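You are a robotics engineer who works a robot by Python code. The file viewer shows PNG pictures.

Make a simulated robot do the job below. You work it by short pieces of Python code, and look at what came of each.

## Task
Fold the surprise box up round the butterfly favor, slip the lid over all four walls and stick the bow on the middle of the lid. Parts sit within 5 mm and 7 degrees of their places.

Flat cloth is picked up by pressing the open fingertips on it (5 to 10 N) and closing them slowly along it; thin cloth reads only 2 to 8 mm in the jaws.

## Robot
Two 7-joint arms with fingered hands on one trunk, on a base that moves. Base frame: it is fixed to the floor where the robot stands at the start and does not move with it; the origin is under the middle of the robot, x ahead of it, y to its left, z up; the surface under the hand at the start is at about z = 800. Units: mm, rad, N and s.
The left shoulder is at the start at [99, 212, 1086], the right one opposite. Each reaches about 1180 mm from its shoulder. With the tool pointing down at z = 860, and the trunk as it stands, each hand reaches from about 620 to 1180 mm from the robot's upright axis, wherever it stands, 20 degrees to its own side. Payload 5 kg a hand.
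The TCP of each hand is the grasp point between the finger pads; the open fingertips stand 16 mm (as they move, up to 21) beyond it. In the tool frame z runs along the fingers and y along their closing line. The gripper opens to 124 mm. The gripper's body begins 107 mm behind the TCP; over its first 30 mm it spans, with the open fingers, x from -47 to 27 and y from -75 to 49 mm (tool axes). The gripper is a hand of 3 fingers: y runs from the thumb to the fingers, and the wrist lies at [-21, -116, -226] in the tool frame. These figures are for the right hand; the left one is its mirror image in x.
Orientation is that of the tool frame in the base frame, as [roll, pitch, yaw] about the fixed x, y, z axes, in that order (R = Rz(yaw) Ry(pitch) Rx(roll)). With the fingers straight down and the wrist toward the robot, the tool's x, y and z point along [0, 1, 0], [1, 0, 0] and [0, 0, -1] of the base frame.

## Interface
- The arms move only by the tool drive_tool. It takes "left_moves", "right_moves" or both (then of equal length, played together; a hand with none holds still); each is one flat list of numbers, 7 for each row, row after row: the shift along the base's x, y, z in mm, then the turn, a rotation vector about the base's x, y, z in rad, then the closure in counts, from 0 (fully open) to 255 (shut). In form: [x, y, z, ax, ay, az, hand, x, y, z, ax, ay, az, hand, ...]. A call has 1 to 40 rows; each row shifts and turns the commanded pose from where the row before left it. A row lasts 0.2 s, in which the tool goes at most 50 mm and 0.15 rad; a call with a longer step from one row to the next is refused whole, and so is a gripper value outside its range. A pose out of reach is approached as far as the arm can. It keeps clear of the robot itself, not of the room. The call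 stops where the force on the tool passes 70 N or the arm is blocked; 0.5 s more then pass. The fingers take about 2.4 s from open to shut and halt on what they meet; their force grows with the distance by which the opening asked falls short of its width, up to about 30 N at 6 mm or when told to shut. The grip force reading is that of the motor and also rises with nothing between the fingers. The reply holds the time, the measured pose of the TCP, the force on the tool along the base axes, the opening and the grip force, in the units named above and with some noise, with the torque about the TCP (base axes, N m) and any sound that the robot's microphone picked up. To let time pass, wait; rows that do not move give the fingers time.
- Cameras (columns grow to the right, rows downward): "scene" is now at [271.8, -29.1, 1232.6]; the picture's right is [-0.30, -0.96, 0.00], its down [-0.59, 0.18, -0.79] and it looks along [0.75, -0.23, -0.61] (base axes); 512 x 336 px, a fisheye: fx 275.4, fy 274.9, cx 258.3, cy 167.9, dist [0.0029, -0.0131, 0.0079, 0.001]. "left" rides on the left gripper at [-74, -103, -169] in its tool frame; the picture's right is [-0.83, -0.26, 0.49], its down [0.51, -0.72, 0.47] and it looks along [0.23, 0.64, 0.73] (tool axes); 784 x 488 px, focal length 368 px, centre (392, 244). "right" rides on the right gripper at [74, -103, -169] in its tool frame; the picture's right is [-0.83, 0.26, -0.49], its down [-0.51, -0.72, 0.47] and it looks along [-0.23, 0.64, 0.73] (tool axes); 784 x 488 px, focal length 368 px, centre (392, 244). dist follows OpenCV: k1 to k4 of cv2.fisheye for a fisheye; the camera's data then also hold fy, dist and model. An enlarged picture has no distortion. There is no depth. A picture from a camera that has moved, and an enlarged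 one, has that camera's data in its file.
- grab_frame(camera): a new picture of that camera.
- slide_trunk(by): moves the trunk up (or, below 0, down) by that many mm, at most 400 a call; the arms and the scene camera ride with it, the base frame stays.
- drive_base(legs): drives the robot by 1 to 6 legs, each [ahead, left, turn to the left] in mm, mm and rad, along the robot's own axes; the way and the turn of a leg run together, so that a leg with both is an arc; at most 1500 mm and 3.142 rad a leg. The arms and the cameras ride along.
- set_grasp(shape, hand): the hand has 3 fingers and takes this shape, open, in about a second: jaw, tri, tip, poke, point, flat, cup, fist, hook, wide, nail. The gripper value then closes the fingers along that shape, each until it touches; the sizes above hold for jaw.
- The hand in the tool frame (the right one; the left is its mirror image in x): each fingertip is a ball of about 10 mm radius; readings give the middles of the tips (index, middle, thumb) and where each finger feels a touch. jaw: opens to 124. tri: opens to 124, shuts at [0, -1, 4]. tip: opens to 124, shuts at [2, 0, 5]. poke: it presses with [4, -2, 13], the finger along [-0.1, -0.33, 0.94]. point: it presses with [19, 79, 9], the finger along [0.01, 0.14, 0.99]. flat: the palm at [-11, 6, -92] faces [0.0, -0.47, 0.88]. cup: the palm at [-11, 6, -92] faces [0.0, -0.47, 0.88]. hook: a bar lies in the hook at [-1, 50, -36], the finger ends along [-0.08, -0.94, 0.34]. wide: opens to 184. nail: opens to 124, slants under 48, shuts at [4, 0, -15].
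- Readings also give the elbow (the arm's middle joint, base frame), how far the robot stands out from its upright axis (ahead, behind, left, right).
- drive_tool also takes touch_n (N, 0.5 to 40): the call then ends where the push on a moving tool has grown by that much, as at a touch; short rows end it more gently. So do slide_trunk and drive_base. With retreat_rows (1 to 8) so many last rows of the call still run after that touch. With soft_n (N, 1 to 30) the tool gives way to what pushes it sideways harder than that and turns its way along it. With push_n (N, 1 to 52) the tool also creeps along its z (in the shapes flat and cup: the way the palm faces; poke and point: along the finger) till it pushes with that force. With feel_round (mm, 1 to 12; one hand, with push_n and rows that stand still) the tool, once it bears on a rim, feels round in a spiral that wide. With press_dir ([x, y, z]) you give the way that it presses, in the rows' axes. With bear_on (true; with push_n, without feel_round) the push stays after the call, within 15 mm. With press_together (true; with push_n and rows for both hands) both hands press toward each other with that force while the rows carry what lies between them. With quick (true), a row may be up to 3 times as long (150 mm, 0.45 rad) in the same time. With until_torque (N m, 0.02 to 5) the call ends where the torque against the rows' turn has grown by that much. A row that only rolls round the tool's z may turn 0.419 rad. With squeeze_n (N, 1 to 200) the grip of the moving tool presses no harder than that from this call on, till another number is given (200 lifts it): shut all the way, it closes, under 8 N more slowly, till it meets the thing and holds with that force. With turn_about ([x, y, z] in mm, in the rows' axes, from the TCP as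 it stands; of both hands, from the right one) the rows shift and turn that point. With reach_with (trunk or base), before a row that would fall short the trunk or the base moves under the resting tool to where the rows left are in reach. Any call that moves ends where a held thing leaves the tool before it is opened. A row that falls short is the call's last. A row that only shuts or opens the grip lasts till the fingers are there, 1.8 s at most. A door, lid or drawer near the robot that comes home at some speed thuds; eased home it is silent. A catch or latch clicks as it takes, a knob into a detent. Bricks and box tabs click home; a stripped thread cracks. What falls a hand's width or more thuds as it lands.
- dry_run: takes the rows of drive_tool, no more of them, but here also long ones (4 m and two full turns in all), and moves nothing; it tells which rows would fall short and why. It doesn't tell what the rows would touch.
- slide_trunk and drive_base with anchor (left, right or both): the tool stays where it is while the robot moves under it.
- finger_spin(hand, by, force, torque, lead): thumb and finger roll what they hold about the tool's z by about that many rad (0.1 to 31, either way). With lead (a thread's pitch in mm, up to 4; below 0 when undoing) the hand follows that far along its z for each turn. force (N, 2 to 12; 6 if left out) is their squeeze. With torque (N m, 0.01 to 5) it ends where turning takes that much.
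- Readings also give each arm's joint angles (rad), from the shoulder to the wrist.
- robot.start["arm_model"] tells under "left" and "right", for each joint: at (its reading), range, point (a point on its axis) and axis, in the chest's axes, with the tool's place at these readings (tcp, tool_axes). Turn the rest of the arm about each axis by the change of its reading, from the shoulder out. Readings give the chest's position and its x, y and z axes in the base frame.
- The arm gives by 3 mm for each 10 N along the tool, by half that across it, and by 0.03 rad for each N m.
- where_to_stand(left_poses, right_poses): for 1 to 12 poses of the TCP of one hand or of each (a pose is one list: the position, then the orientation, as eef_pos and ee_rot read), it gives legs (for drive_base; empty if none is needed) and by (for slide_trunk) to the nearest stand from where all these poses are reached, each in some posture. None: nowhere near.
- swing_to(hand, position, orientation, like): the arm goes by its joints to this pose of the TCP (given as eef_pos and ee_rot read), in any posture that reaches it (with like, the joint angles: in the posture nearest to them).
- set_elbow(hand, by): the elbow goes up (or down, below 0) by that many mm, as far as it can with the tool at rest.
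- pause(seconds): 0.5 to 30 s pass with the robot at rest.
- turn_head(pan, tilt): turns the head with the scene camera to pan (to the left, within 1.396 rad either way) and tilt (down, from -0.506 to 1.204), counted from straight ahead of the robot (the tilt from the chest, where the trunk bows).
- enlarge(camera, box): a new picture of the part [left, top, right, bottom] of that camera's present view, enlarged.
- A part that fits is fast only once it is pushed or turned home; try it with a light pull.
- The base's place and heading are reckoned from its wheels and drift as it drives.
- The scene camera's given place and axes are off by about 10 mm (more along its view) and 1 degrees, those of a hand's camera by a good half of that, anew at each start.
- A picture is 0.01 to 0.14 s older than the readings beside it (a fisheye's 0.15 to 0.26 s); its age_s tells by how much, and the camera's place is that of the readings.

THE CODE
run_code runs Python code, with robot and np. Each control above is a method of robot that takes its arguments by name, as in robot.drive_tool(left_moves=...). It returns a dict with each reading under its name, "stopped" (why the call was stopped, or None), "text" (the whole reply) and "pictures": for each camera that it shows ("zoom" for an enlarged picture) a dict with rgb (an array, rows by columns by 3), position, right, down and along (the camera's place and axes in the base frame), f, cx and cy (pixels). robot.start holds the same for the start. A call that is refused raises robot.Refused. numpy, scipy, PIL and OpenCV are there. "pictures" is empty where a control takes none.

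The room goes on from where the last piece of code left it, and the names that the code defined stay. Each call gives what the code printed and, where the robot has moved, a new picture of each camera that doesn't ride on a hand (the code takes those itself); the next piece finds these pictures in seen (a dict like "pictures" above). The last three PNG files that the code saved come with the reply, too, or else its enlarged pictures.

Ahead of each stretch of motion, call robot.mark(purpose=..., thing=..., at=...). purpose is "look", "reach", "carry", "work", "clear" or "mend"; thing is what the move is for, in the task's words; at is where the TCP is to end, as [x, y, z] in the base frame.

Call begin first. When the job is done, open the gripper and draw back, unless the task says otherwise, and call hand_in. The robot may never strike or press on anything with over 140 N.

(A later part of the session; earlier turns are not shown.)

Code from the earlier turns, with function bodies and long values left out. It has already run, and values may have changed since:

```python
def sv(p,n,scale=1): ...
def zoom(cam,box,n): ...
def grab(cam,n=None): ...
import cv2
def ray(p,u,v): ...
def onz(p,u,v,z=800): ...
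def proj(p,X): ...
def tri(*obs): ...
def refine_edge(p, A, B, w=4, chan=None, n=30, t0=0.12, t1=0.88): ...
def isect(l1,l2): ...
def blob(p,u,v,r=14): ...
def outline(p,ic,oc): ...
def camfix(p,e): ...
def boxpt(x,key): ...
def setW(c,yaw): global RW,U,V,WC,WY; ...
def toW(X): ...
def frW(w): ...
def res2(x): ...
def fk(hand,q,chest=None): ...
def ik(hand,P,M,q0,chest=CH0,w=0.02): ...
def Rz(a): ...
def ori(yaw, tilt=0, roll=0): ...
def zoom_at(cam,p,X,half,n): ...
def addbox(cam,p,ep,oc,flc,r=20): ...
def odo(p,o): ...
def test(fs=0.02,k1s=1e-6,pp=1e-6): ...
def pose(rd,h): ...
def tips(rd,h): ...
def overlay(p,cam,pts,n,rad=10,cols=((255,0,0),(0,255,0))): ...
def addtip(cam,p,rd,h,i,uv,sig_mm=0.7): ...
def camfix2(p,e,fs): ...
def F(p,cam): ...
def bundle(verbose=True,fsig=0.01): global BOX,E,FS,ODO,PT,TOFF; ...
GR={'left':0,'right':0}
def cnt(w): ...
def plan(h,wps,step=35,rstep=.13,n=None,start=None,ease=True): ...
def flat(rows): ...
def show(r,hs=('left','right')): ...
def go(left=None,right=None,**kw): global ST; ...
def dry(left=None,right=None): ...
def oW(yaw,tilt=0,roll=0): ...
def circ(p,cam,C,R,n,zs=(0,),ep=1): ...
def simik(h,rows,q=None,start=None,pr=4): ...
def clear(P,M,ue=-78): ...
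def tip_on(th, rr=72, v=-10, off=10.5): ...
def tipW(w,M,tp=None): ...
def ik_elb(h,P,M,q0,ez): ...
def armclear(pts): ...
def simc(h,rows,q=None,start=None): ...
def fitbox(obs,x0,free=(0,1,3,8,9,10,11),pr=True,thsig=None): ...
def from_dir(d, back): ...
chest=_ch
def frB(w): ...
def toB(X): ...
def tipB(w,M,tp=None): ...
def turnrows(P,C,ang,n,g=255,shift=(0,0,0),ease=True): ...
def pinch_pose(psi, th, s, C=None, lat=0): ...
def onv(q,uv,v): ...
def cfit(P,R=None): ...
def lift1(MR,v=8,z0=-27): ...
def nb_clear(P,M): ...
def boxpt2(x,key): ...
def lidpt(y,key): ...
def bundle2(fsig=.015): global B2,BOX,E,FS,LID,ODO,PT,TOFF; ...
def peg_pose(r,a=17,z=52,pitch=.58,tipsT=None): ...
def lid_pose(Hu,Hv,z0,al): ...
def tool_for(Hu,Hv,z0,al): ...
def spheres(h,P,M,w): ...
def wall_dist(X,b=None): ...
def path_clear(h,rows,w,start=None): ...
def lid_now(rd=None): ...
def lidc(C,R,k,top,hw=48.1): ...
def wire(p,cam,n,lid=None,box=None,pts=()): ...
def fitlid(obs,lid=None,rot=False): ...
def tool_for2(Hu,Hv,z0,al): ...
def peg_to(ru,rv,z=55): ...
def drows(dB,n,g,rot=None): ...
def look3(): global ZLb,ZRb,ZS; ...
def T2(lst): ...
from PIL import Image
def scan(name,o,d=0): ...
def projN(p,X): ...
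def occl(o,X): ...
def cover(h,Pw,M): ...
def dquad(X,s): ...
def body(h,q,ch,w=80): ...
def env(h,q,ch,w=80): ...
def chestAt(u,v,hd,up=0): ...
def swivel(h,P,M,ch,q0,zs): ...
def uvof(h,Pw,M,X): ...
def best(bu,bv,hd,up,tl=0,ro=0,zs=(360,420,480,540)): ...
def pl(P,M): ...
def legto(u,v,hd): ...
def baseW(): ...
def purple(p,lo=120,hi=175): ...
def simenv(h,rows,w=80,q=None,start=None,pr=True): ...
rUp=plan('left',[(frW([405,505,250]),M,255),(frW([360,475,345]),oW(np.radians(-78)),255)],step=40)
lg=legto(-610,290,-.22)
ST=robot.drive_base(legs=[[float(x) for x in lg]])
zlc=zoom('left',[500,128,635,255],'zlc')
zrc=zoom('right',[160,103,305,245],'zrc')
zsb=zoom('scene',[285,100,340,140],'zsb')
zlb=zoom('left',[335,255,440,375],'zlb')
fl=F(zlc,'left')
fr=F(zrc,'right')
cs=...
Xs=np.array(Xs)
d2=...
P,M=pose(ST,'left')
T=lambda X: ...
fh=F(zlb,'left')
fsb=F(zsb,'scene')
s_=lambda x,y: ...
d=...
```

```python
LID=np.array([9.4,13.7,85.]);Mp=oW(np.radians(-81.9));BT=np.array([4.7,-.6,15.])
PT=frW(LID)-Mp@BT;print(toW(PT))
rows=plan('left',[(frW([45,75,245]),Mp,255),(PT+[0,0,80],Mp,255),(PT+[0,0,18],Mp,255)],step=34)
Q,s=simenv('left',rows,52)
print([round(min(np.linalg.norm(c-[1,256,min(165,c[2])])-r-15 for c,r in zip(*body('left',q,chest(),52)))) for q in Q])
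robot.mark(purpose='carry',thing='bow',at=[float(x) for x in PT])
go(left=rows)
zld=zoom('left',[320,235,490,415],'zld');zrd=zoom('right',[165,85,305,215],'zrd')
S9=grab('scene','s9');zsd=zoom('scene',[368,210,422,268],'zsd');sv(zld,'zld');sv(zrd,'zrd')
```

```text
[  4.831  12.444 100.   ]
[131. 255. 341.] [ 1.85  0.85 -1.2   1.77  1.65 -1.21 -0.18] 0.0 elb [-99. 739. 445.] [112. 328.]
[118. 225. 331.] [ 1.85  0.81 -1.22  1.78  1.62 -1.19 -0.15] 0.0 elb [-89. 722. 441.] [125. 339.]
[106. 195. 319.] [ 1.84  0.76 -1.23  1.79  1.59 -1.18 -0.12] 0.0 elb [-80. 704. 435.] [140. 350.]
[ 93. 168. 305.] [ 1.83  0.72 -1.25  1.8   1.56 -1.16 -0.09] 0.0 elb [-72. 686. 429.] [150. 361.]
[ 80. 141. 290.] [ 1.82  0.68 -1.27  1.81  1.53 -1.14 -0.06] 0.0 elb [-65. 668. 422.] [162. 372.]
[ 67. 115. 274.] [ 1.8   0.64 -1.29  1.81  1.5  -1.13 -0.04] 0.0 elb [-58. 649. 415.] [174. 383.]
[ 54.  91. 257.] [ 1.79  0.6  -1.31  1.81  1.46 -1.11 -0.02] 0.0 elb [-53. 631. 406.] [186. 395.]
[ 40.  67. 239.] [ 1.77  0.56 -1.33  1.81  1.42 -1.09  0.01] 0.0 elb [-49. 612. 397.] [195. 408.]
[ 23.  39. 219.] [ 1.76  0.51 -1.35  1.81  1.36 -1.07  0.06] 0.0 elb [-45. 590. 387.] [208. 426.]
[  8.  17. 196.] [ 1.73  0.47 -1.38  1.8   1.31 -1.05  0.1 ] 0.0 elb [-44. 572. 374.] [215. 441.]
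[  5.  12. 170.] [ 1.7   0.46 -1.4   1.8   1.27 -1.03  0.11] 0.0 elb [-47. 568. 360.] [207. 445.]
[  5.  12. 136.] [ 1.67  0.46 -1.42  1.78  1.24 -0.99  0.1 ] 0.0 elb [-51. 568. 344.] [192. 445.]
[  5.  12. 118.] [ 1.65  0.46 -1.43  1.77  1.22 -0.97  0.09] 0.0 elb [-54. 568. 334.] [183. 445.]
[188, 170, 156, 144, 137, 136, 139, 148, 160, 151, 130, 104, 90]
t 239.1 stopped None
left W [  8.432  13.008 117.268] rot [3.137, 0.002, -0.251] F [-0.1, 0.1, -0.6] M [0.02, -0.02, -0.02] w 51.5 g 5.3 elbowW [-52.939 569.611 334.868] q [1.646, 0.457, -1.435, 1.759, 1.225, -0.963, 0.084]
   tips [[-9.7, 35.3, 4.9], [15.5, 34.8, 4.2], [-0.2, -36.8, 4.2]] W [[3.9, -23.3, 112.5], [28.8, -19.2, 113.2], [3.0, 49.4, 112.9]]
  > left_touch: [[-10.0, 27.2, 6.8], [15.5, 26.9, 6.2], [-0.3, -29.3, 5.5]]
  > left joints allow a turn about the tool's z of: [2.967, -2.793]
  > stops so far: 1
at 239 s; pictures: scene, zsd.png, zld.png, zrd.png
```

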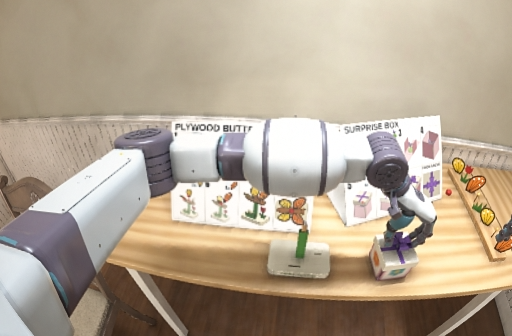

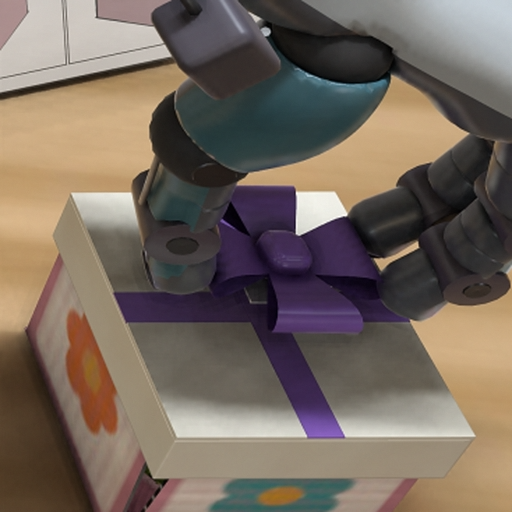

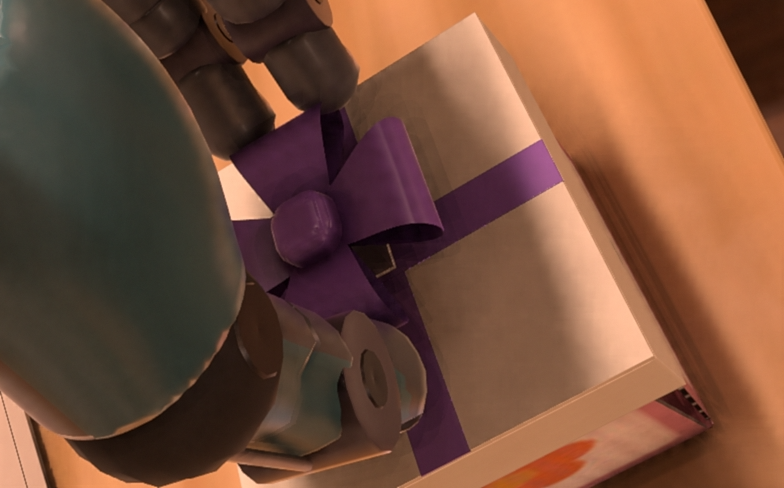

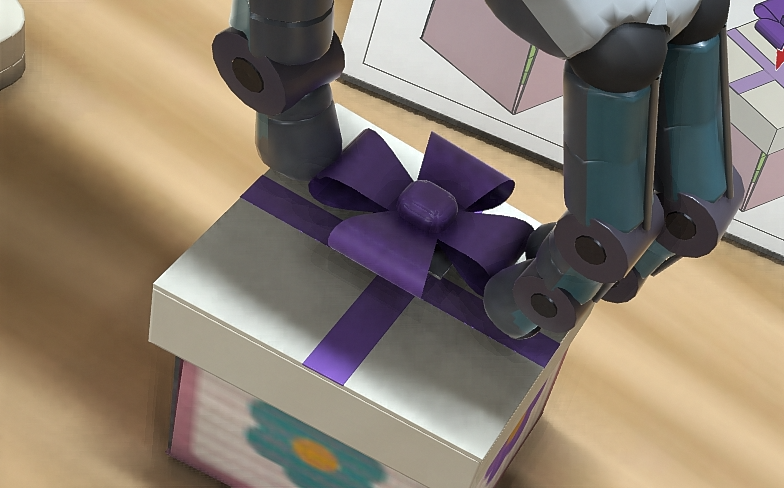

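```python
fl=F(zld,'left');fr=F(zrd,'right');fs=F(zsd,'scene')
RLID=Rz(np.radians(10.15))
def Lw(x,y,z=0): return frW(LID+RLID@np.array([x,y,z],float))
toL=lambda X:RLID.T@(toW(X)-LID)
hw=48.1
ob={'l':(fl,[((-hw,-hw),(475,13)),((-hw,hw),(654,356))]),'r':(fr,[((-hw,hw),(154,284)),((-hw,-hw),(481,460))]),'s':(fs,[((-hw,hw),(176,437)),((-hw,-hw),(474,435)),((hw,hw),(72,192)),((hw,-hw),(335,191))])}
off={}
for k,(f_,L) in ob.items():
    r=np.array([np.array(q)-proj(f_,Lw(*c)) for c,q in L]);off[k]=r.mean(0);print(k,r.round(1).tolist())
def t3(**kw):
    X,e=tri(*[(ob[k][0],*(np.array(v)-off[k])) for k,v in kw.items()]);return toL(X).round(1),e
print('knot',t3(l=(302,226),r=(428,199),s=(285,246)))
print('near+v',t3(l=(443,231),r=(329,246),s=(270,330)))
print('near-v',t3(l=(399,119),r=(421,296),s=(362,330)))
print('far+v',t3(r=(432,132),s=(231,187)))
print('far-v',t3(r=(514,181),s=(296,187)))
print('left+u',t3(r=(369,129),s=(216,232)),'right+u',t3(l=(232,158),r=(533,225),s=(351,217)))
print('pad+v',t3(l=(395,270),s=(249,302)))
```

```text
l [[-1.6, 1.4], [-1.7, -1.4]]
r [[6.8, -2.1], [6.1, -1.8]]
s [[-1.2, -3.7], [-1.4, -5.1], [0.9, -4.5], [0.8, -4.4]]
knot (array([ 2.2,  0.9, 31. ]), [0.6, 0.3, 0.3])
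near+v (array([-24.3,  14.6,  22.8]), [0.5, 0.1, 0.6])
near-v (array([-25.9, -13.1,  25.5]), [0.3, 0.3, 0.1])
far+v (array([23.9, 11.1, 34.6]), [0.1, 0.1])
far-v (array([ 27.3, -14.2,  30.6]), [0.4, 0.4])
left+u (array([ 7.2, 23.5, 36. ]), [2.1, 2.1]) right+u (array([ 14.6, -26.1,  30.7]), [1.0, 0.7, 0.7])
pad+v (array([-10.1,  14. ,  17.7]), [0.1, 0.1])
at 239 s; pictures: none, as the robot has not moved
```

```python
P0,M0=pose(ST,'left')
dl=RW@RLID@np.array([-2.4,-1.1,0])
rows=np.array([np.r_[dl*f+[0,0,dz],0,0,0,255] for f,dz in[(.5,-3),(.5,-5),(0,-4),(0,-2)]])
go(left=rows)
P1,_=pose(ST,'left');print('moved',(RLID.T@RW.T@(P1-P0)).round(1))
zre=zoom('right',[165,85,305,215],'zre');zle=zoom('left',[320,235,490,415],'zle')
```

```text
t 240.2 stopped None
left W [  6.648  11.831 102.668] rot [3.137, 0.002, -0.251] F [-0.3, 0.0, 0.4] M [0.04, 0.02, 0.01] w 51.5 g 5.0 elbowW [-55.555 566.788 327.568] q [1.627, 0.452, -1.44, 1.754, 1.204, -0.951, 0.086]
   tips [[-9.7, 35.3, 4.9], [15.5, 34.8, 4.2], [-0.2, -36.8, 4.2]] W [[2.1, -24.5, 97.9], [27.0, -20.4, 98.6], [1.2, 48.2, 98.3]]
  > left_touch: [[-9.0, 27.1, 5.9], [15.8, 26.7, 6.2], [-0.7, -29.4, 4.7]]
  > left joints allow a turn about the tool's z of: [2.967, -2.793]
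  > stops so far: 1
moved [ -2.   -0.8 -14.6]
at 240 s; pictures: scene, zre.png, zle.png
```

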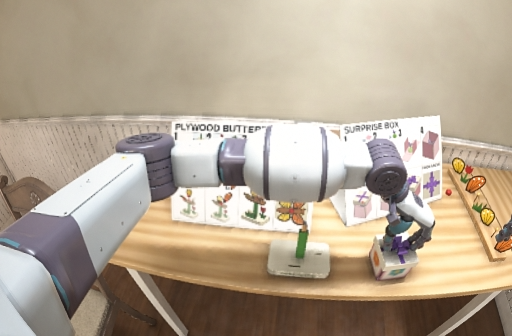

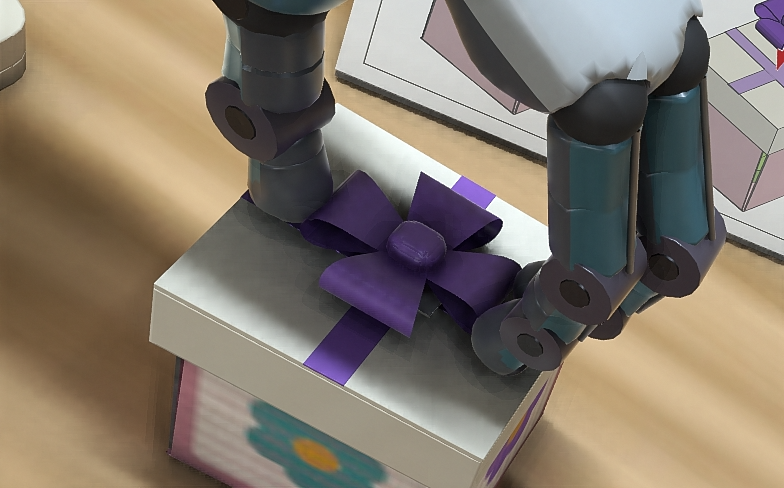

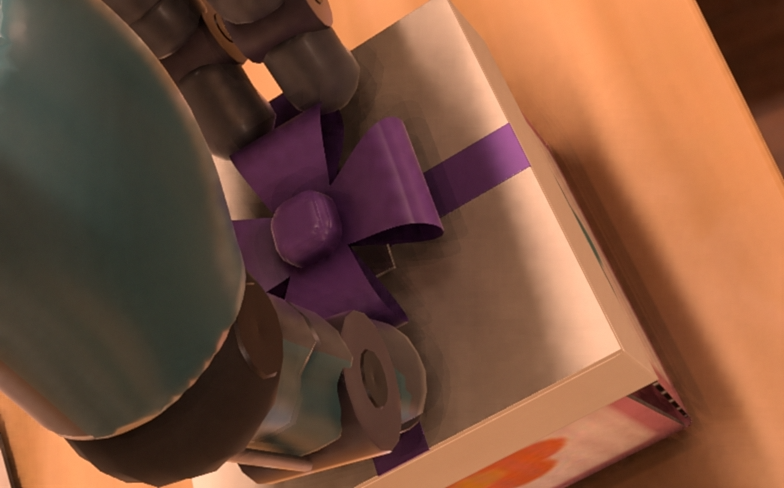

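```python
robot.mark(purpose='work',thing='bow',at=[float(x) for x in PT])
rows=np.array([[0,0,0,0,0,0,255]]*9,float)
go(left=rows,push_n=4)
print(ST.get('left_mean force'),[l for l in ST['text'].split('\n') if 'sound' in l or 'heard' in l])
zrf=zoom('right',[165,85,305,215],'zrf');zlf=zoom('left',[320,235,490,415],'zlf')
```

```text
t 242.1 stopped None
left W [ 5.201 10.362 99.768] rot [3.139, 0.002, -0.251] F [-0.1, 0.4, 4.1] M [0.17, -0.03, -0.03] w 51.5 g 4.7 elbowW [-57.693 568.281 326.868] q [1.625, 0.45, -1.442, 1.749, 1.204, -0.953, 0.084]
   tips [[-9.7, 35.3, 4.9], [15.5, 34.8, 4.2], [-0.2, -36.8, 4.2]] W [[0.7, -26.0, 95.0], [25.5, -21.9, 95.6], [-0.3, 46.7, 95.5]]
  > left_touch: [[-8.3, 28.0, 6.7], [15.5, 26.9, 5.2], [-2.3, -34.7, 10.5]]
  > left joints allow a turn about the tool's z of: [2.967, -2.793]
  > stops so far: 1
[0.13, 0.22, 3.2] []
at 242 s; pictures: scene, zrf.png, zlf.png
```

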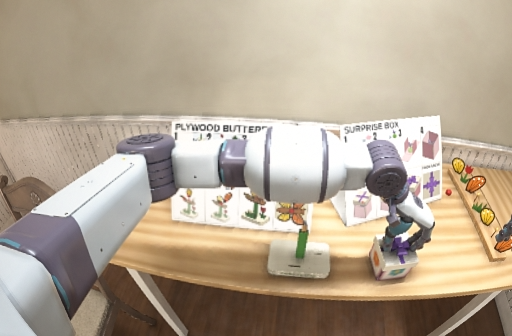

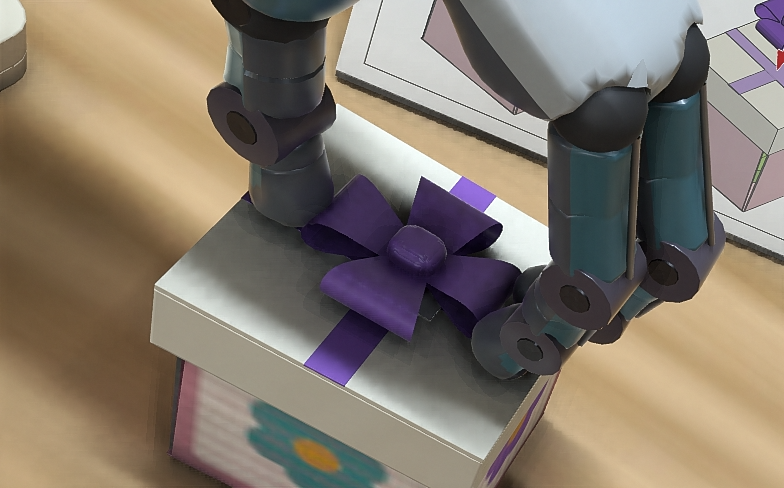

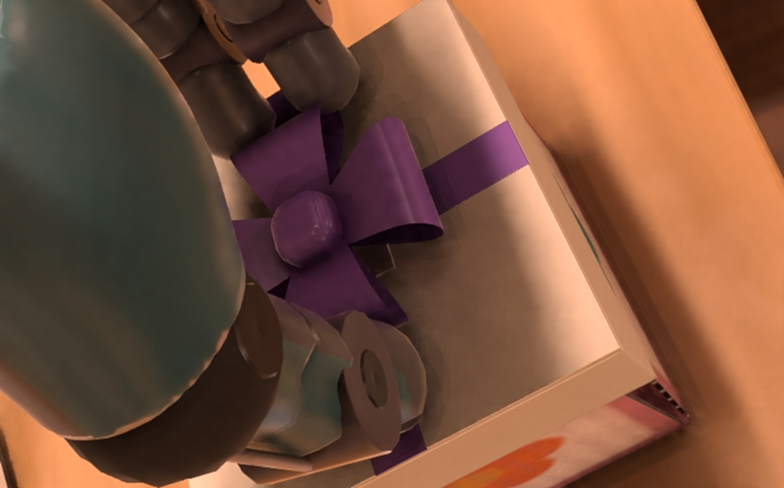

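```python
g=cnt(66)
go(left=np.array([[0,0,1.2,0,0,0,255],[0,0,0,0,0,0,g]],float))
print(ST.get('left_touch'))
zrg=zoom('right',[165,85,305,215],'zrg');zlg=zoom('left',[320,235,490,415],'zlg')
```

```text
t 243.6 stopped None
left W [ 5.201 10.362 99.768] rot [3.139, 0.002, -0.251] F [-0.3, 0.2, -0.2] M [-0.01, -0.02, 0.03] w 65.6 g 0.1 elbowW [-58.663 568.527 326.568] q [1.625, 0.45, -1.442, 1.751, 1.203, -0.953, 0.084]
   tips [[-9.7, 43.4, 4.9], [16.6, 41.4, 5.3], [-0.6, -45.2, 4.0]] W [[1.8, -34.0, 95.0], [27.6, -28.2, 94.5], [-1.9, 55.0, 95.7]]
  > left joints allow a turn about the tool's z of: [2.967, -2.793]
  > stops so far: 1
None
at 244 s; pictures: scene, zrg.png, zlg.png
```

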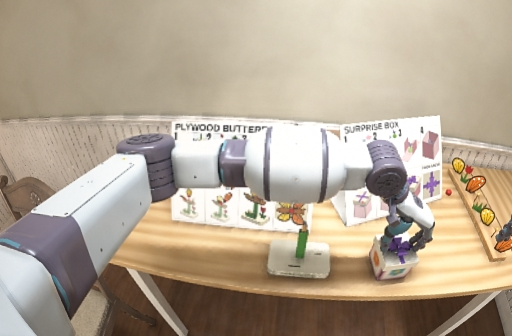

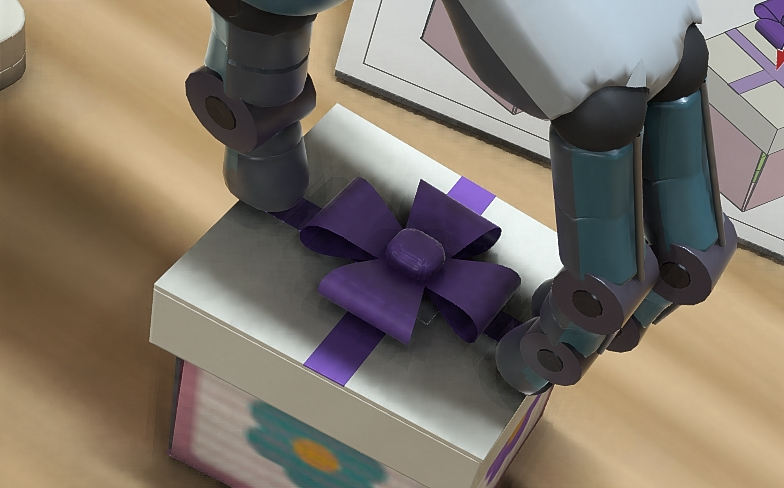

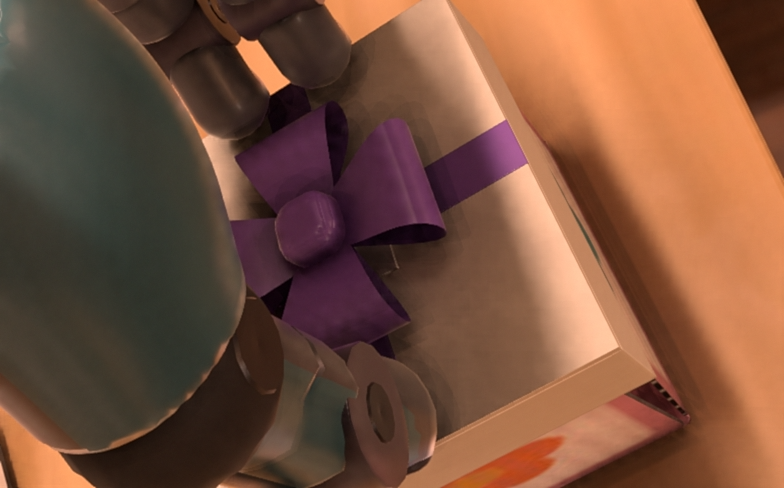

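```python
zsg=zoom('scene',[368,210,422,268],'zsg')
fl=F(zlg,'left');fr=F(zrg,'right');fs=F(zsg,'scene')
ob={'l':(fl,[((-hw,hw),(618,349))]),'r':(fr,[((-hw,hw),(154,284)),((-hw,-hw),(481,460)),((hw,hw),(338,103))]),'s':(fs,[((-hw,hw),(176,437)),((-hw,-hw),(474,435)),((hw,hw),(72,192))])}
for k,(f_,L) in ob.items():
    r=np.array([np.array(q)-proj(f_,Lw(*c)) for c,q in L]);off[k]=r.mean(0);print(k,r.round(1).tolist())
print('knot',t3(l=(306,226),r=(415,249)))
print('near+v',t3(l=(446,234),r=(319,292)))
print('right+u',t3(l=(235,159),r=(521,273)))
for nm,k,q in[('pad+v','l',(399,268)),('pad-v','r',(428,324))]:
    print(nm,toL(onz(ob[k][0],*(np.array(q)-off[k]),WC[2]+86)).round(1))
P,M=pose(ST,'left');print('thumb',toL(P+M@np.array(ST['left_fingertips'][2])).round(1))
```

```text
l [[-2.9, -0.4]]
r [[6.4, -2.1], [5.8, -1.8], [6.5, -4.2]]
s [[-2.0, -4.0], [-2.1, -5.4], [0.3, -4.6]]
knot (array([-1.2, -0.5, 12.8]), [0.3, 0.3])
near+v (array([-27.4,  13.6,   5.5]), [0.3, 0.3])
right+u (array([ 12.7, -28. ,  11.2]), [0.9, 0.9])
pad+v [-14.  13.   1.]
pad-v [-14.  -13.9   1. ]
thumb [-3.8 42.6 10.7]
at 244 s; pictures: zsg.png
```

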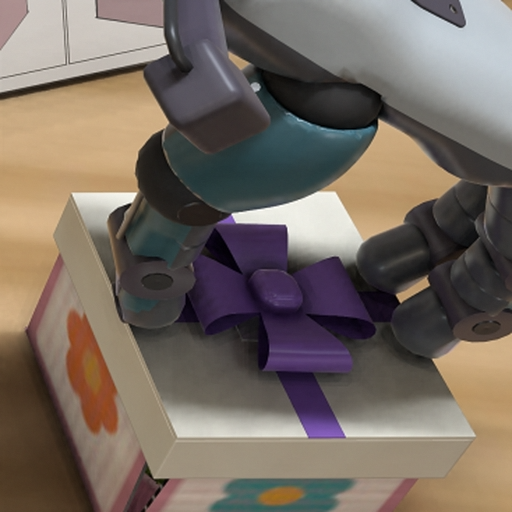

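```python
P,M=pose(ST,'left');th=toL(P+M@np.array(ST['left_fingertips'][2]))
D=lambda x,y,z:RW@RLID@np.array([x,y,z],float)
dx,dy=-.5-th[0],-2-th[1]
rows=plan('left',[(P+D(0,0,15),M,None),(P+D(dx*.3,dy*.3,24),M,None),(P+D(dx*.85,dy*.85,24),M,None),(P+D(dx,dy,19),M,None)],step=13)
print(np.cumsum(rows[:,:3],0).round(1))
robot.mark(purpose='work',thing='bow',at=[float(x) for x in P+D(dx,dy,14)])
go(left=rows)
P,M=pose(ST,'left');print('thumb',toL(P+M@np.array(ST['left_fingertips'][2])).round(1))
zrh=zoom('right',[165,85,305,215],'zrh');zsh=zoom('scene',[368,210,422,268],'zsh')
```

```text
[[  0.    0.    7.3]
 [ -0.2  -1.5  18.2]
 [ -2.  -14.1  24. ]
 [ -3.9 -27.1  24. ]
 [ -5.7 -39.3  23.6]
 [ -6.4 -44.3  19. ]]
t 245.3 stopped None
left W [ 17.184 -31.662 120.168] rot [3.141, 0.005, -0.252] F [-0.2, 0.3, -0.4] M [-0.05, 0.01, 0.03] w 66.0 g 0.1 elbowW [-45.58  524.903 334.068] q [1.649, 0.36, -1.421, 1.658, 1.225, -0.981, 0.073]
   tips [[-9.7, 43.4, 4.9], [16.6, 41.4, 5.3], [0.3, -44.1, 3.7]] W [[13.7, -76.0, 115.3], [39.5, -70.3, 114.8], [11.2, 12.0, 116.4]]
  > left joints allow a turn about the tool's z of: [2.967, -2.793]
  > stops so far: 1
thumb [ 1.5 -2.  31.4]
at 245 s; pictures: scene, zrh.png, zsh.png
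```

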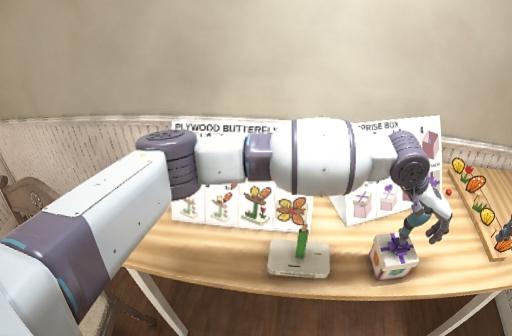

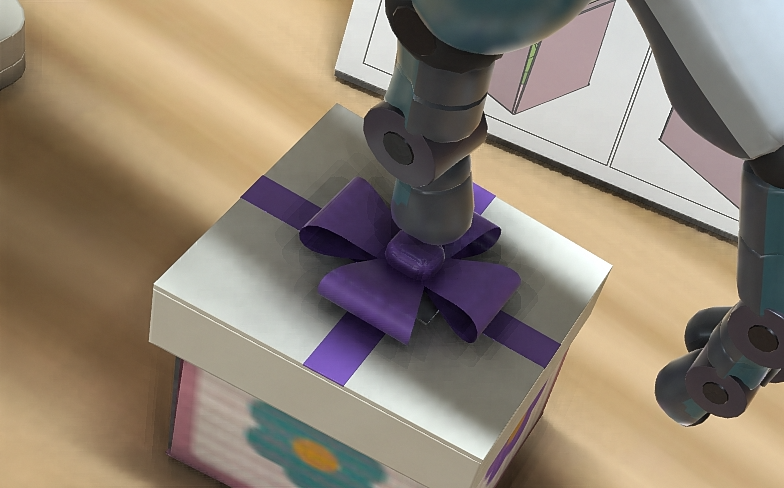

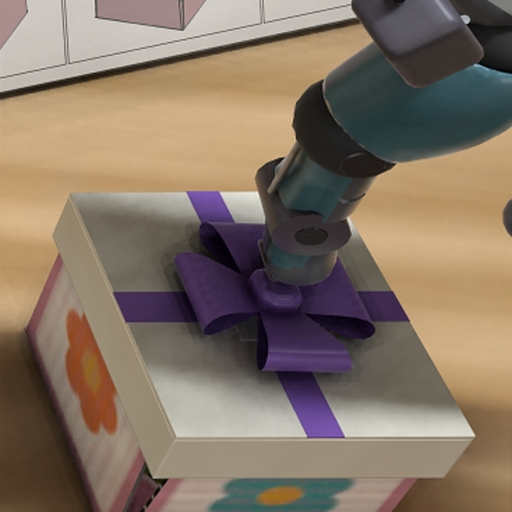

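```python
c,e=t3(r=(432,207),s=(303,255));print('thumb ball',c,e)
dx,dy=np.clip(-.5-c[0],-3.5,3.5),np.clip(-1-c[1],-3.5,3.5);print(dx,dy)
g=GR['left']
go(left=np.array([np.r_[D(dx,dy,-2.5),0,0,0,g],np.r_[D(0,0,-1.5),0,0,0,g]]))
go(left=np.array([[0,0,0,0,0,0,g]]*12,float),push_n=6)
print(ST.get('left_mean force'));print([l for l in ST['text'].split('\n') if any(w in l for w in('sound','heard','click','push'))])
P,M=pose(ST,'left');print('thumb',toL(P+M@np.array(ST['left_fingertips'][2])).round(1),[toL(P+M@np.array(t)).round(1) for t in ST.get('left_touch',[]) if t])
zri=zoom('right',[165,85,305,215],'zri');zsi=zoom('scene',[368,210,422,268],'zsi')
```

```text
thumb ball [-2.2 -2.2 33.2] [0.3, 0.3]
1.7000000000000002 1.2000000000000002
t 246.1 stopped None
left W [ 17.369 -30.285 115.768] rot [3.139, 0.005, -0.252] F [-1.1, 0.0, 1.1] M [0.06, -0.05, -0.01] w 66.0 g 0.0 elbowW [-50.365 525.726 331.168] q [1.644, 0.361, -1.422, 1.656, 1.22, -0.976, 0.07]
   tips [[-9.7, 43.4, 4.9], [16.6, 41.4, 5.3], [0.3, -44.1, 3.7]] W [[13.9, -74.6, 111.0], [39.7, -68.9, 110.5], [11.4, 13.4, 112.0]]
  > left_touch: [-, -, [-4.8, -49.7, 15.9]]
  > left joints allow a turn about the tool's z of: [2.967, -2.793]
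  > stops so far: 1
t 248.7 stopped None
left W [ 16.868 -31.685 115.468] rot [-3.136, 0.005, -0.251] F [-0.3, -0.2, 5.8] M [0.29, -0.01, -0.03] w 65.8 g 0.1 elbowW [-49.319 521.396 330.168] q [1.646, 0.358, -1.424, 1.651, 1.223, -0.983, 0.068]
   tips [[-9.7, 43.4, 4.9], [16.6, 41.4, 5.3], [0.3, -44.1, 3.7]] W [[13.5, -76.0, 110.4], [39.2, -70.3, 109.9], [10.8, 12.0, 112.0]]
  > left_touch: [-, -, [-5.2, -49.6, 16.2]]
  > left joints allow a turn about the tool's z of: [2.967, -2.793]
  > stops so far: 1
[0.48, 0.09, 5.5]
[]
thumb [ 1.1 -1.9 27. ] [array([-4.3,  3.8, 14.6])]
at 249 s; pictures: scene, zri.png, zsi.png
```

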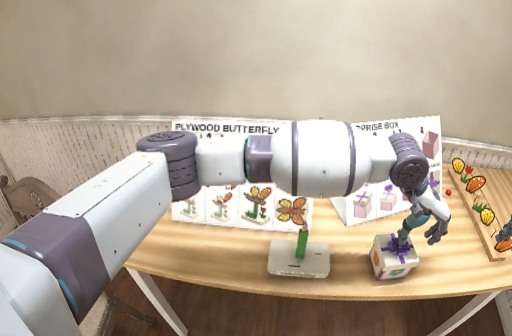

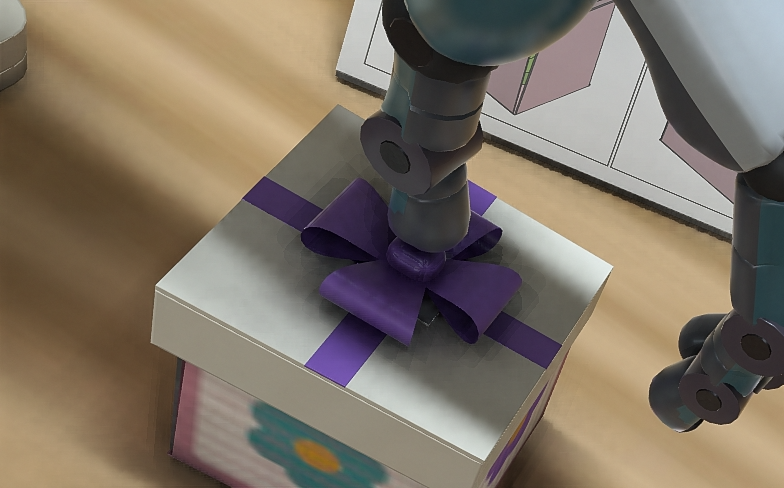

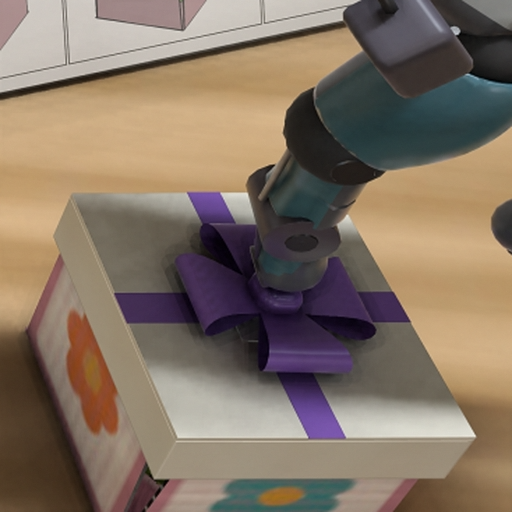

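```python
go(left=np.array([[0,0,0,0,0,0,g]]*10,float),push_n=10)
print(ST.get('left_mean force'));print([l for l in ST['text'].split('\n') if any(w in l for w in('sound','heard','click','push'))])
P,M=pose(ST,'left');print('thumb',toL(P+M@np.array(ST['left_fingertips'][2])).round(1),[toL(P+M@np.array(t)).round(1) for t in ST.get('left_touch',[]) if t])
zrj=zoom('right',[165,85,305,215],'zrj')
```

```text
t 250.9 stopped None
left W [ 17.092 -31.7   115.568] rot [-3.13, 0.003, -0.251] F [-0.3, 0.0, 10.8] M [0.49, -0.07, 0.04] w 66.4 g 0.1 elbowW [-52.642 521.311 331.068] q [1.648, 0.354, -1.424, 1.648, 1.225, -0.988, 0.068]
   tips [[-9.7, 43.4, 4.9], [16.6, 41.4, 5.3], [0.3, -44.1, 3.7]] W [[13.7, -76.0, 110.2], [39.4, -70.2, 109.7], [11.1, 12.0, 112.4]]
  > left_touch: [-, -, [-5.1, -50.1, 15.4]]
  > left joints allow a turn about the tool's z of: [2.967, -2.793]
  > stops so far: 1
[0.22, -0.13, 9.44]
[]
thumb [ 1.3 -1.9 27.4] [array([-3.9,  4.4, 15.8])]
at 251 s; pictures: scene, zrj.png
```

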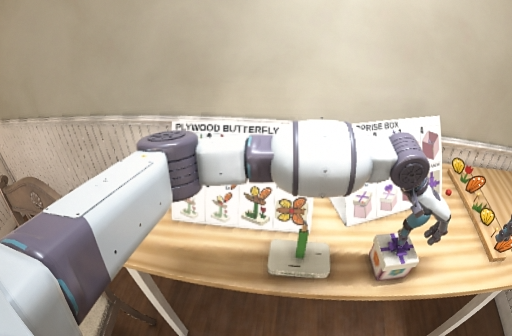

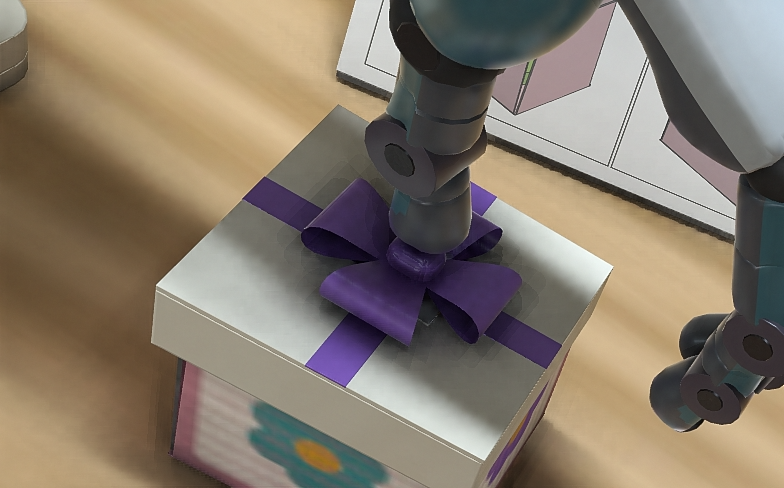

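```python
P,M=pose(ST,'left')
tg=frW([4.6,11.2,103.5])+[0,0,3]
robot.mark(purpose='work',thing='bow',at=[float(x) for x in frW([4.6,11.2,103.5])])
d=tg-P
rows=plan('left',[(P+[0,0,10],M,None),(P+d*[.5,.5,0]+[0,0,12],M,None),(P+d*[.97,.97,0]+[0,0,8],M,None),(tg,M,None)],step=13)
print(np.cumsum(rows[:,:3],0).round(1))
go(left=rows)
zrk=zoom('right',[165,85,305,245],'zrk');zlk=zoom('left',[320,235,490,415],'zlk')
```

```text
[[ 0.   0.   7.4]
 [ 0.5  4.4 11.2]
 [ 2.1 19.1 12. ]
 [ 3.7 32.8 11.2]
 [ 4.8 43.   8.2]
 [ 4.9 44.2 -1.4]
 [ 5.  44.4 -9.1]]
t 252.7 stopped None
left W [  5.555  12.893 100.668] rot [-3.14, 0.003, -0.251] F [1.0, 0.5, -0.8] M [-0.03, -0.02, -0.02] w 65.8 g 0.0 elbowW [-57.94  566.011 320.568] q [1.607, 0.45, -1.417, 1.754, 1.194, -0.974, 0.079]
   tips [[-9.7, 43.4, 4.9], [16.6, 41.4, 5.3], [-0.5, -43.5, 3.3]] W [[2.2, -31.4, 95.7], [27.9, -25.7, 95.3], [-1.2, 55.9, 97.4]]
  > left joints allow a turn about the tool's z of: [2.967, -2.793]
  > stops so far: 1
at 253 s; pictures: scene, zrk.png, zlk.png
```

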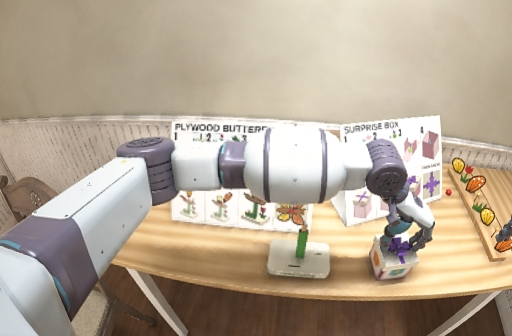

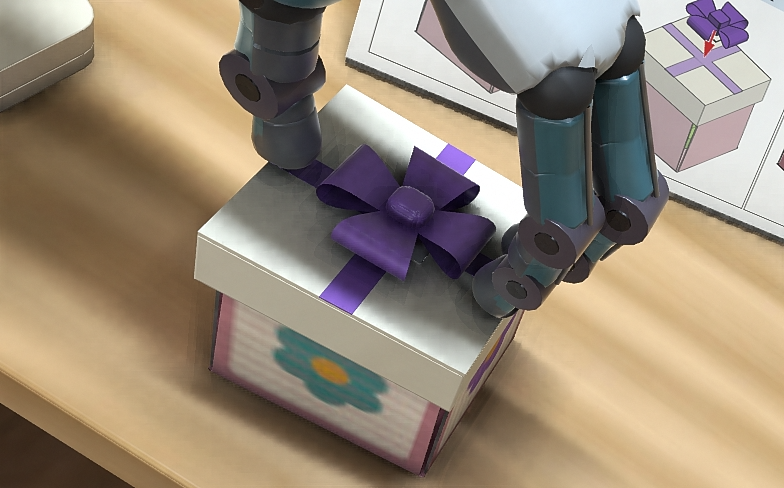

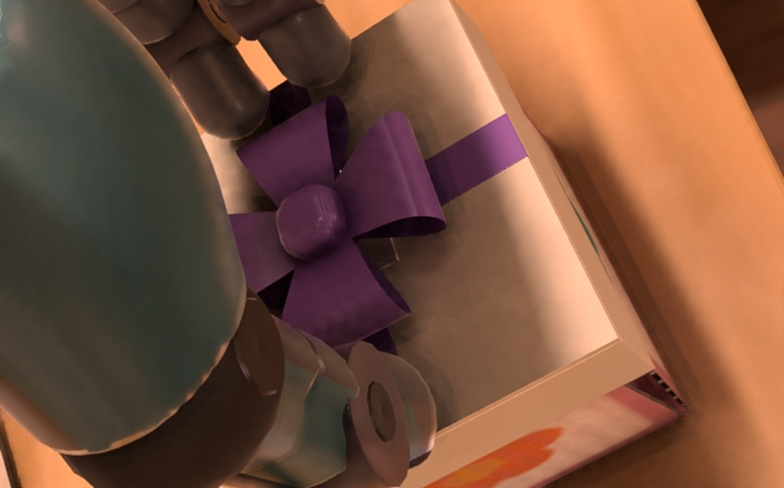

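```python
go(left=np.array([np.r_[D(-.5,-2.4,1),0,0,0,g],[0,0,0,0,0,0,255]]),squeeze_n=3)
za_=zoom('right',[165,85,305,245],'za_')
go(left=np.array([[0,0,1.2,0,0,0,255],[0,0,1.2,0,0,0,255],[0,0,1.1,0,0,0,255],[0,0,0,0,0,0,255],[0,0,0,0,0,0,255],[0,0,0,0,0,0,255]],float))
print(ST.get('left_mean force'))
zb_=zoom('right',[165,85,305,245],'zb_')
def shift(a,b,x,y,h=22):
    A=cv2.cvtColor(a['rgb'],cv2.COLOR_RGB2GRAY).astype(np.float32);B=cv2.cvtColor(b['rgb'],cv2.COLOR_RGB2GRAY).astype(np.float32)
    r=cv2.matchTemplate(B[max(0,y-h-16):y+h+16,x-h-16:x+h+16],A[y-h:y+h,x-h:x+h],cv2.TM_CCOEFF_NORMED);_,m,_,l=cv2.minMaxLoc(r);return (l[0]-16,l[1]-16,round(m,2))
for nm,q in[('knot',(410,205)),('near loop',(375,255)),('lid corner',(200,240)),('lid ribbon',(338,305)),('lid corner2',(462,380)),('box foot',(213,368)),('flower',(330,370)),('sheet',(350,60))]:print(nm,shift(zrk,za_,*q),shift(za_,zb_,*q))
```

```text
t 254.2 stopped None
left W [  5.201  10.362 102.068] rot [-3.14, 0.002, -0.251] F [-1.0, 0.5, 1.1] M [0.01, 0.02, -0.01] w 49.5 g 3.2 elbowW [-56.086 564.942 318.368] q [1.607, 0.443, -1.417, 1.751, 1.192, -0.976, 0.08]
   tips [[-7.9, 33.6, 4.3], [16.3, 34.3, 4.7], [0.4, -37.8, 3.5]] W [[2.2, -24.0, 97.7], [26.2, -21.2, 97.3], [0.2, 47.8, 98.6]]
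  > left_touch: [[-7.3, 25.4, 7.4], [15.8, 26.0, 8.3], [0.6, -29.0, 7.0]]
  > left joints allow a turn about the tool's z of: [2.967, -2.793]
  > stops so far: 1
t 255.4 stopped None
left W [  5.709   9.924 104.968] rot [-3.139, 0.003, -0.251] F [-0.1, 0.1, -1.4] M [-0.01, 0.04, 0.02] w 49.3 g 2.7 elbowW [-58.263 563.927 324.868] q [1.618, 0.445, -1.426, 1.751, 1.199, -0.97, 0.084]
   tips [[-7.9, 33.6, 4.3], [16.3, 34.3, 4.7], [0.4, -37.8, 3.5]] W [[2.7, -24.5, 100.6], [26.7, -21.7, 100.1], [0.7, 47.4, 101.6]]
  > left_touch: [[-8.4, 26.1, 7.1], [16.0, 26.2, 6.3], [-0.5, -29.5, 7.1]]
  > left joints allow a turn about the tool's z of: [2.967, -2.793]
  > stops so far: 1
[-0.1, 0.17, -0.36]
knot (1, 0, 0.92) (0, -6, 0.91)
near loop (1, 0, 0.99) (1, -4, 0.99)
lid corner (2, 0, 0.98) (1, -3, 0.96)
lid ribbon (1, 0, 0.95) (1, -4, 0.95)
lid corner2 (1, 0, 0.98) (2, -4, 0.97)
box foot (1, 0, 0.96) (0, 0, 0.99)
flower (1, 0, 1.0) (0, -5, 0.89)
sheet (15, 6, 0.68) (0, 0, 0.86)
at 255 s; pictures: scene, za_.png, zb_.png
```

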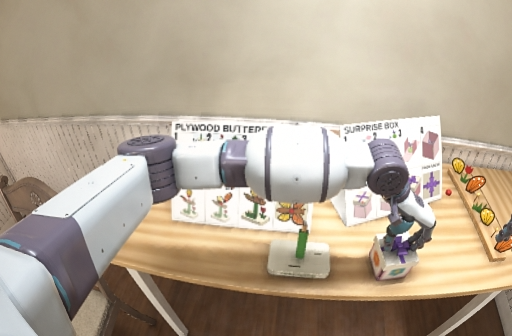

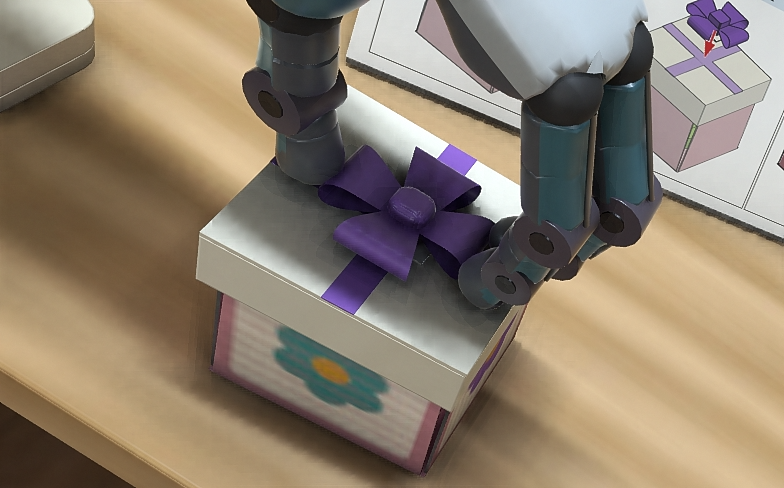

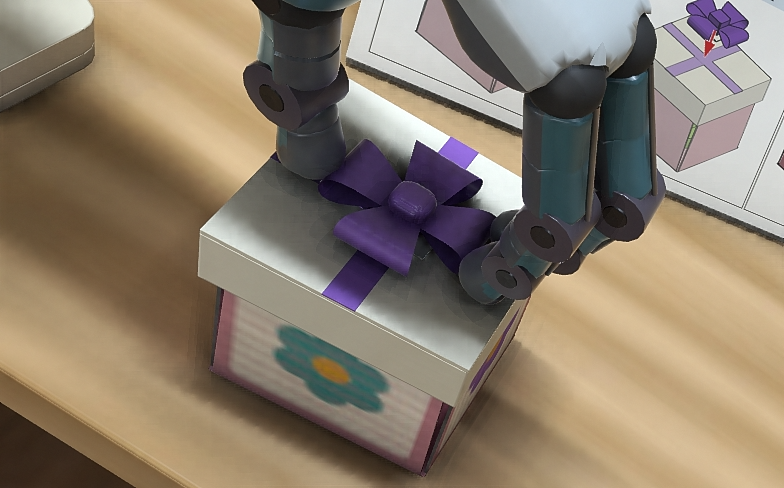

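```python
go(left=np.array([[0,0,-1.5,0,0,0,255],[0,0,-1.5,0,0,0,255]]+[[0,0,0,0,0,0,255]]*6,float),push_n=3)
print(ST.get('left_mean force'))
zc_=zoom('right',[165,85,305,245],'zc_')
for nm,q in[('knot',(410,205)),('near loop',(375,255)),('lid corner',(200,240)),('lid ribbon',(338,305)),('lid corner2',(462,380)),('far ribbon',(458,158)),('box foot',(213,368)),('box foot2',(425,450))]:print(nm,shift(zrk,zc_,*q))
```

```text
t 257.2 stopped None
left W [  6.286   9.839 102.268] rot [-3.139, 0.002, -0.251] F [0.4, 0.0, 3.3] M [0.01, 0.01, 0.02] w 49.4 g 3.7 elbowW [-56.678 564.804 321.068] q [1.613, 0.443, -1.426, 1.747, 1.196, -0.967, 0.08]
   tips [[-7.9, 33.6, 4.3], [16.3, 34.3, 4.7], [0.4, -37.8, 3.5]] W [[3.3, -24.5, 97.9], [27.3, -21.8, 97.4], [1.3, 47.3, 98.9]]
  > left_touch: [[-9.3, 27.5, 8.4], [16.5, 26.3, 5.9], [-0.4, -29.3, 6.4]]
  > left joints allow a turn about the tool's z of: [2.967, -2.793]
  > stops so far: 1
[-0.12, 0.16, 3.7]
knot (2, 0, 0.92)
near loop (3, 0, 0.99)
lid corner (3, 1, 0.98)
lid ribbon (3, 0, 0.97)
lid corner2 (2, -1, 0.95)
far ribbon (2, 0, 0.99)
box foot (1, 0, 0.96)
box foot2 (2, -1, 0.98)
at 257 s; pictures: scene, zc_.png
```

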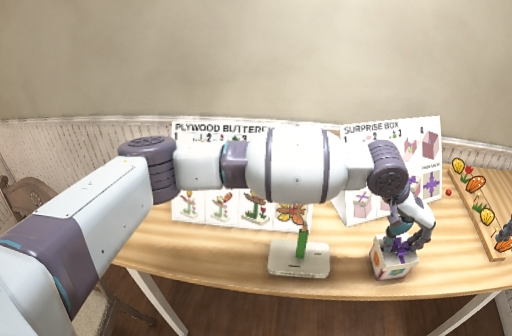

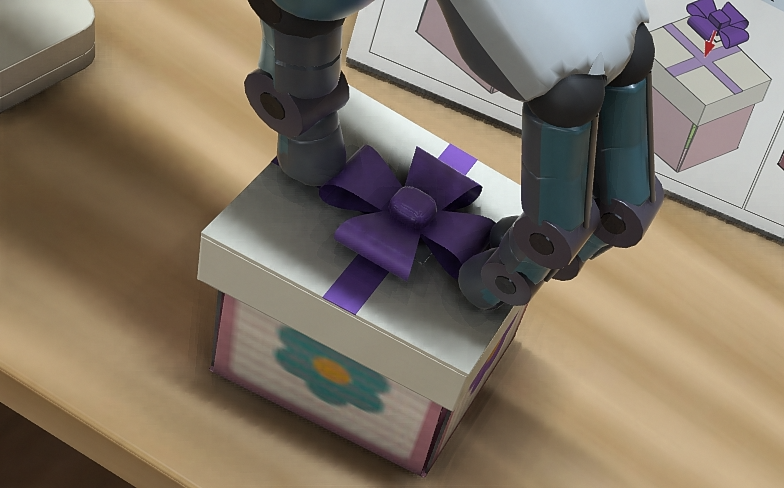

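```python
tg=frW([-130,90,250])
robot.mark(purpose='clear',thing='bow',at=[float(x) for x in tg])
g=cnt(70)
go(left=np.array([[0,0,.8,0,0,0,g]],float))
assert ST['left_gripper_width']>62 and not ST.get('left_touch')
P,M=pose(ST,'left')
rows=plan('left',[(P+[0,0,45],M,cnt(85)),(frW([-40,35,205]),M,cnt(105)),(tg,oW(np.radians(-65)),0)],step=30)
Q,s=simenv('left',rows,120,pr=False)
qr=np.array(ST['right_joint angles']);B,rb=body('right',qr,chest(),114)
cl=[(round(min(np.linalg.norm(c-[1,256,min(165,c[2])])-r-15 for c,r in zip(*body('left',q,chest(),120)))),round((np.linalg.norm(body('left',q,chest(),120)[0][:,None]-B[None],axis=2)-body('left',q,chest(),120)[1][:,None]-rb[None]).min())) for q in Q];print(cl,Q[-1].round(2))
assert min(min(c) for c in cl)>40
go(left=rows)
zr_=zoom('right',[160,95,305,245],'zr_end');LE=grab('left','l_end');zs_=zoom('scene',[364,222,424,286],'zs_end')
```

```text
t 258.7 stopped None
left W [  6.378   9.877 102.268] rot [-3.139, 0.003, -0.251] F [0.5, 0.2, -0.3] M [0.01, -0.04, 0.0] w 70.1 g 0.1 elbowW [-56.678 564.804 321.068] q [1.613, 0.445, -1.426, 1.747, 1.196, -0.969, 0.082]
   tips [[-8.8, 45.7, 5.3], [15.4, 44.0, 4.4], [-0.4, -45.9, 4.4]] W [[4.2, -36.6, 96.9], [27.9, -31.5, 97.7], [-0.6, 55.3, 98.0]]
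  > left joints allow a turn about the tool's z of: [2.967, -2.793]
  > stops so far: 1
[(88, 137), (109, 125), (130, 111), (135, 99), (138, 97), (146, 104), (158, 116), (173, 132), (182, 142)] [ 1.74  0.58 -1.33  2.29  1.04 -1.31  0.78]
t 261.1 stopped None
left W [-131.295   89.669  248.368] rot [3.138, -0.005, 0.04] F [0.9, -0.4, -0.3] M [0.03, 0.01, 0.02] w 117.6 g 0.1 elbowW [-55.121 623.734 384.868] q [1.731, 0.581, -1.33, 2.297, 1.03, -1.312, 0.775]
   tips [[-8.3, 70.9, 3.4], [15.2, 71.7, 5.1], [0.2, -72.8, 1.6]] W [[-108.9, 21.9, 245.2], [-87.3, 31.0, 243.6], [-161.8, 155.8, 246.5]]
  > left joints allow a turn about the tool's z of: [3.84, -2.094]
  > stops so far: 1
at 264 s; pictures: scene, zr_end.png, l_end.png, zs_end.png
```

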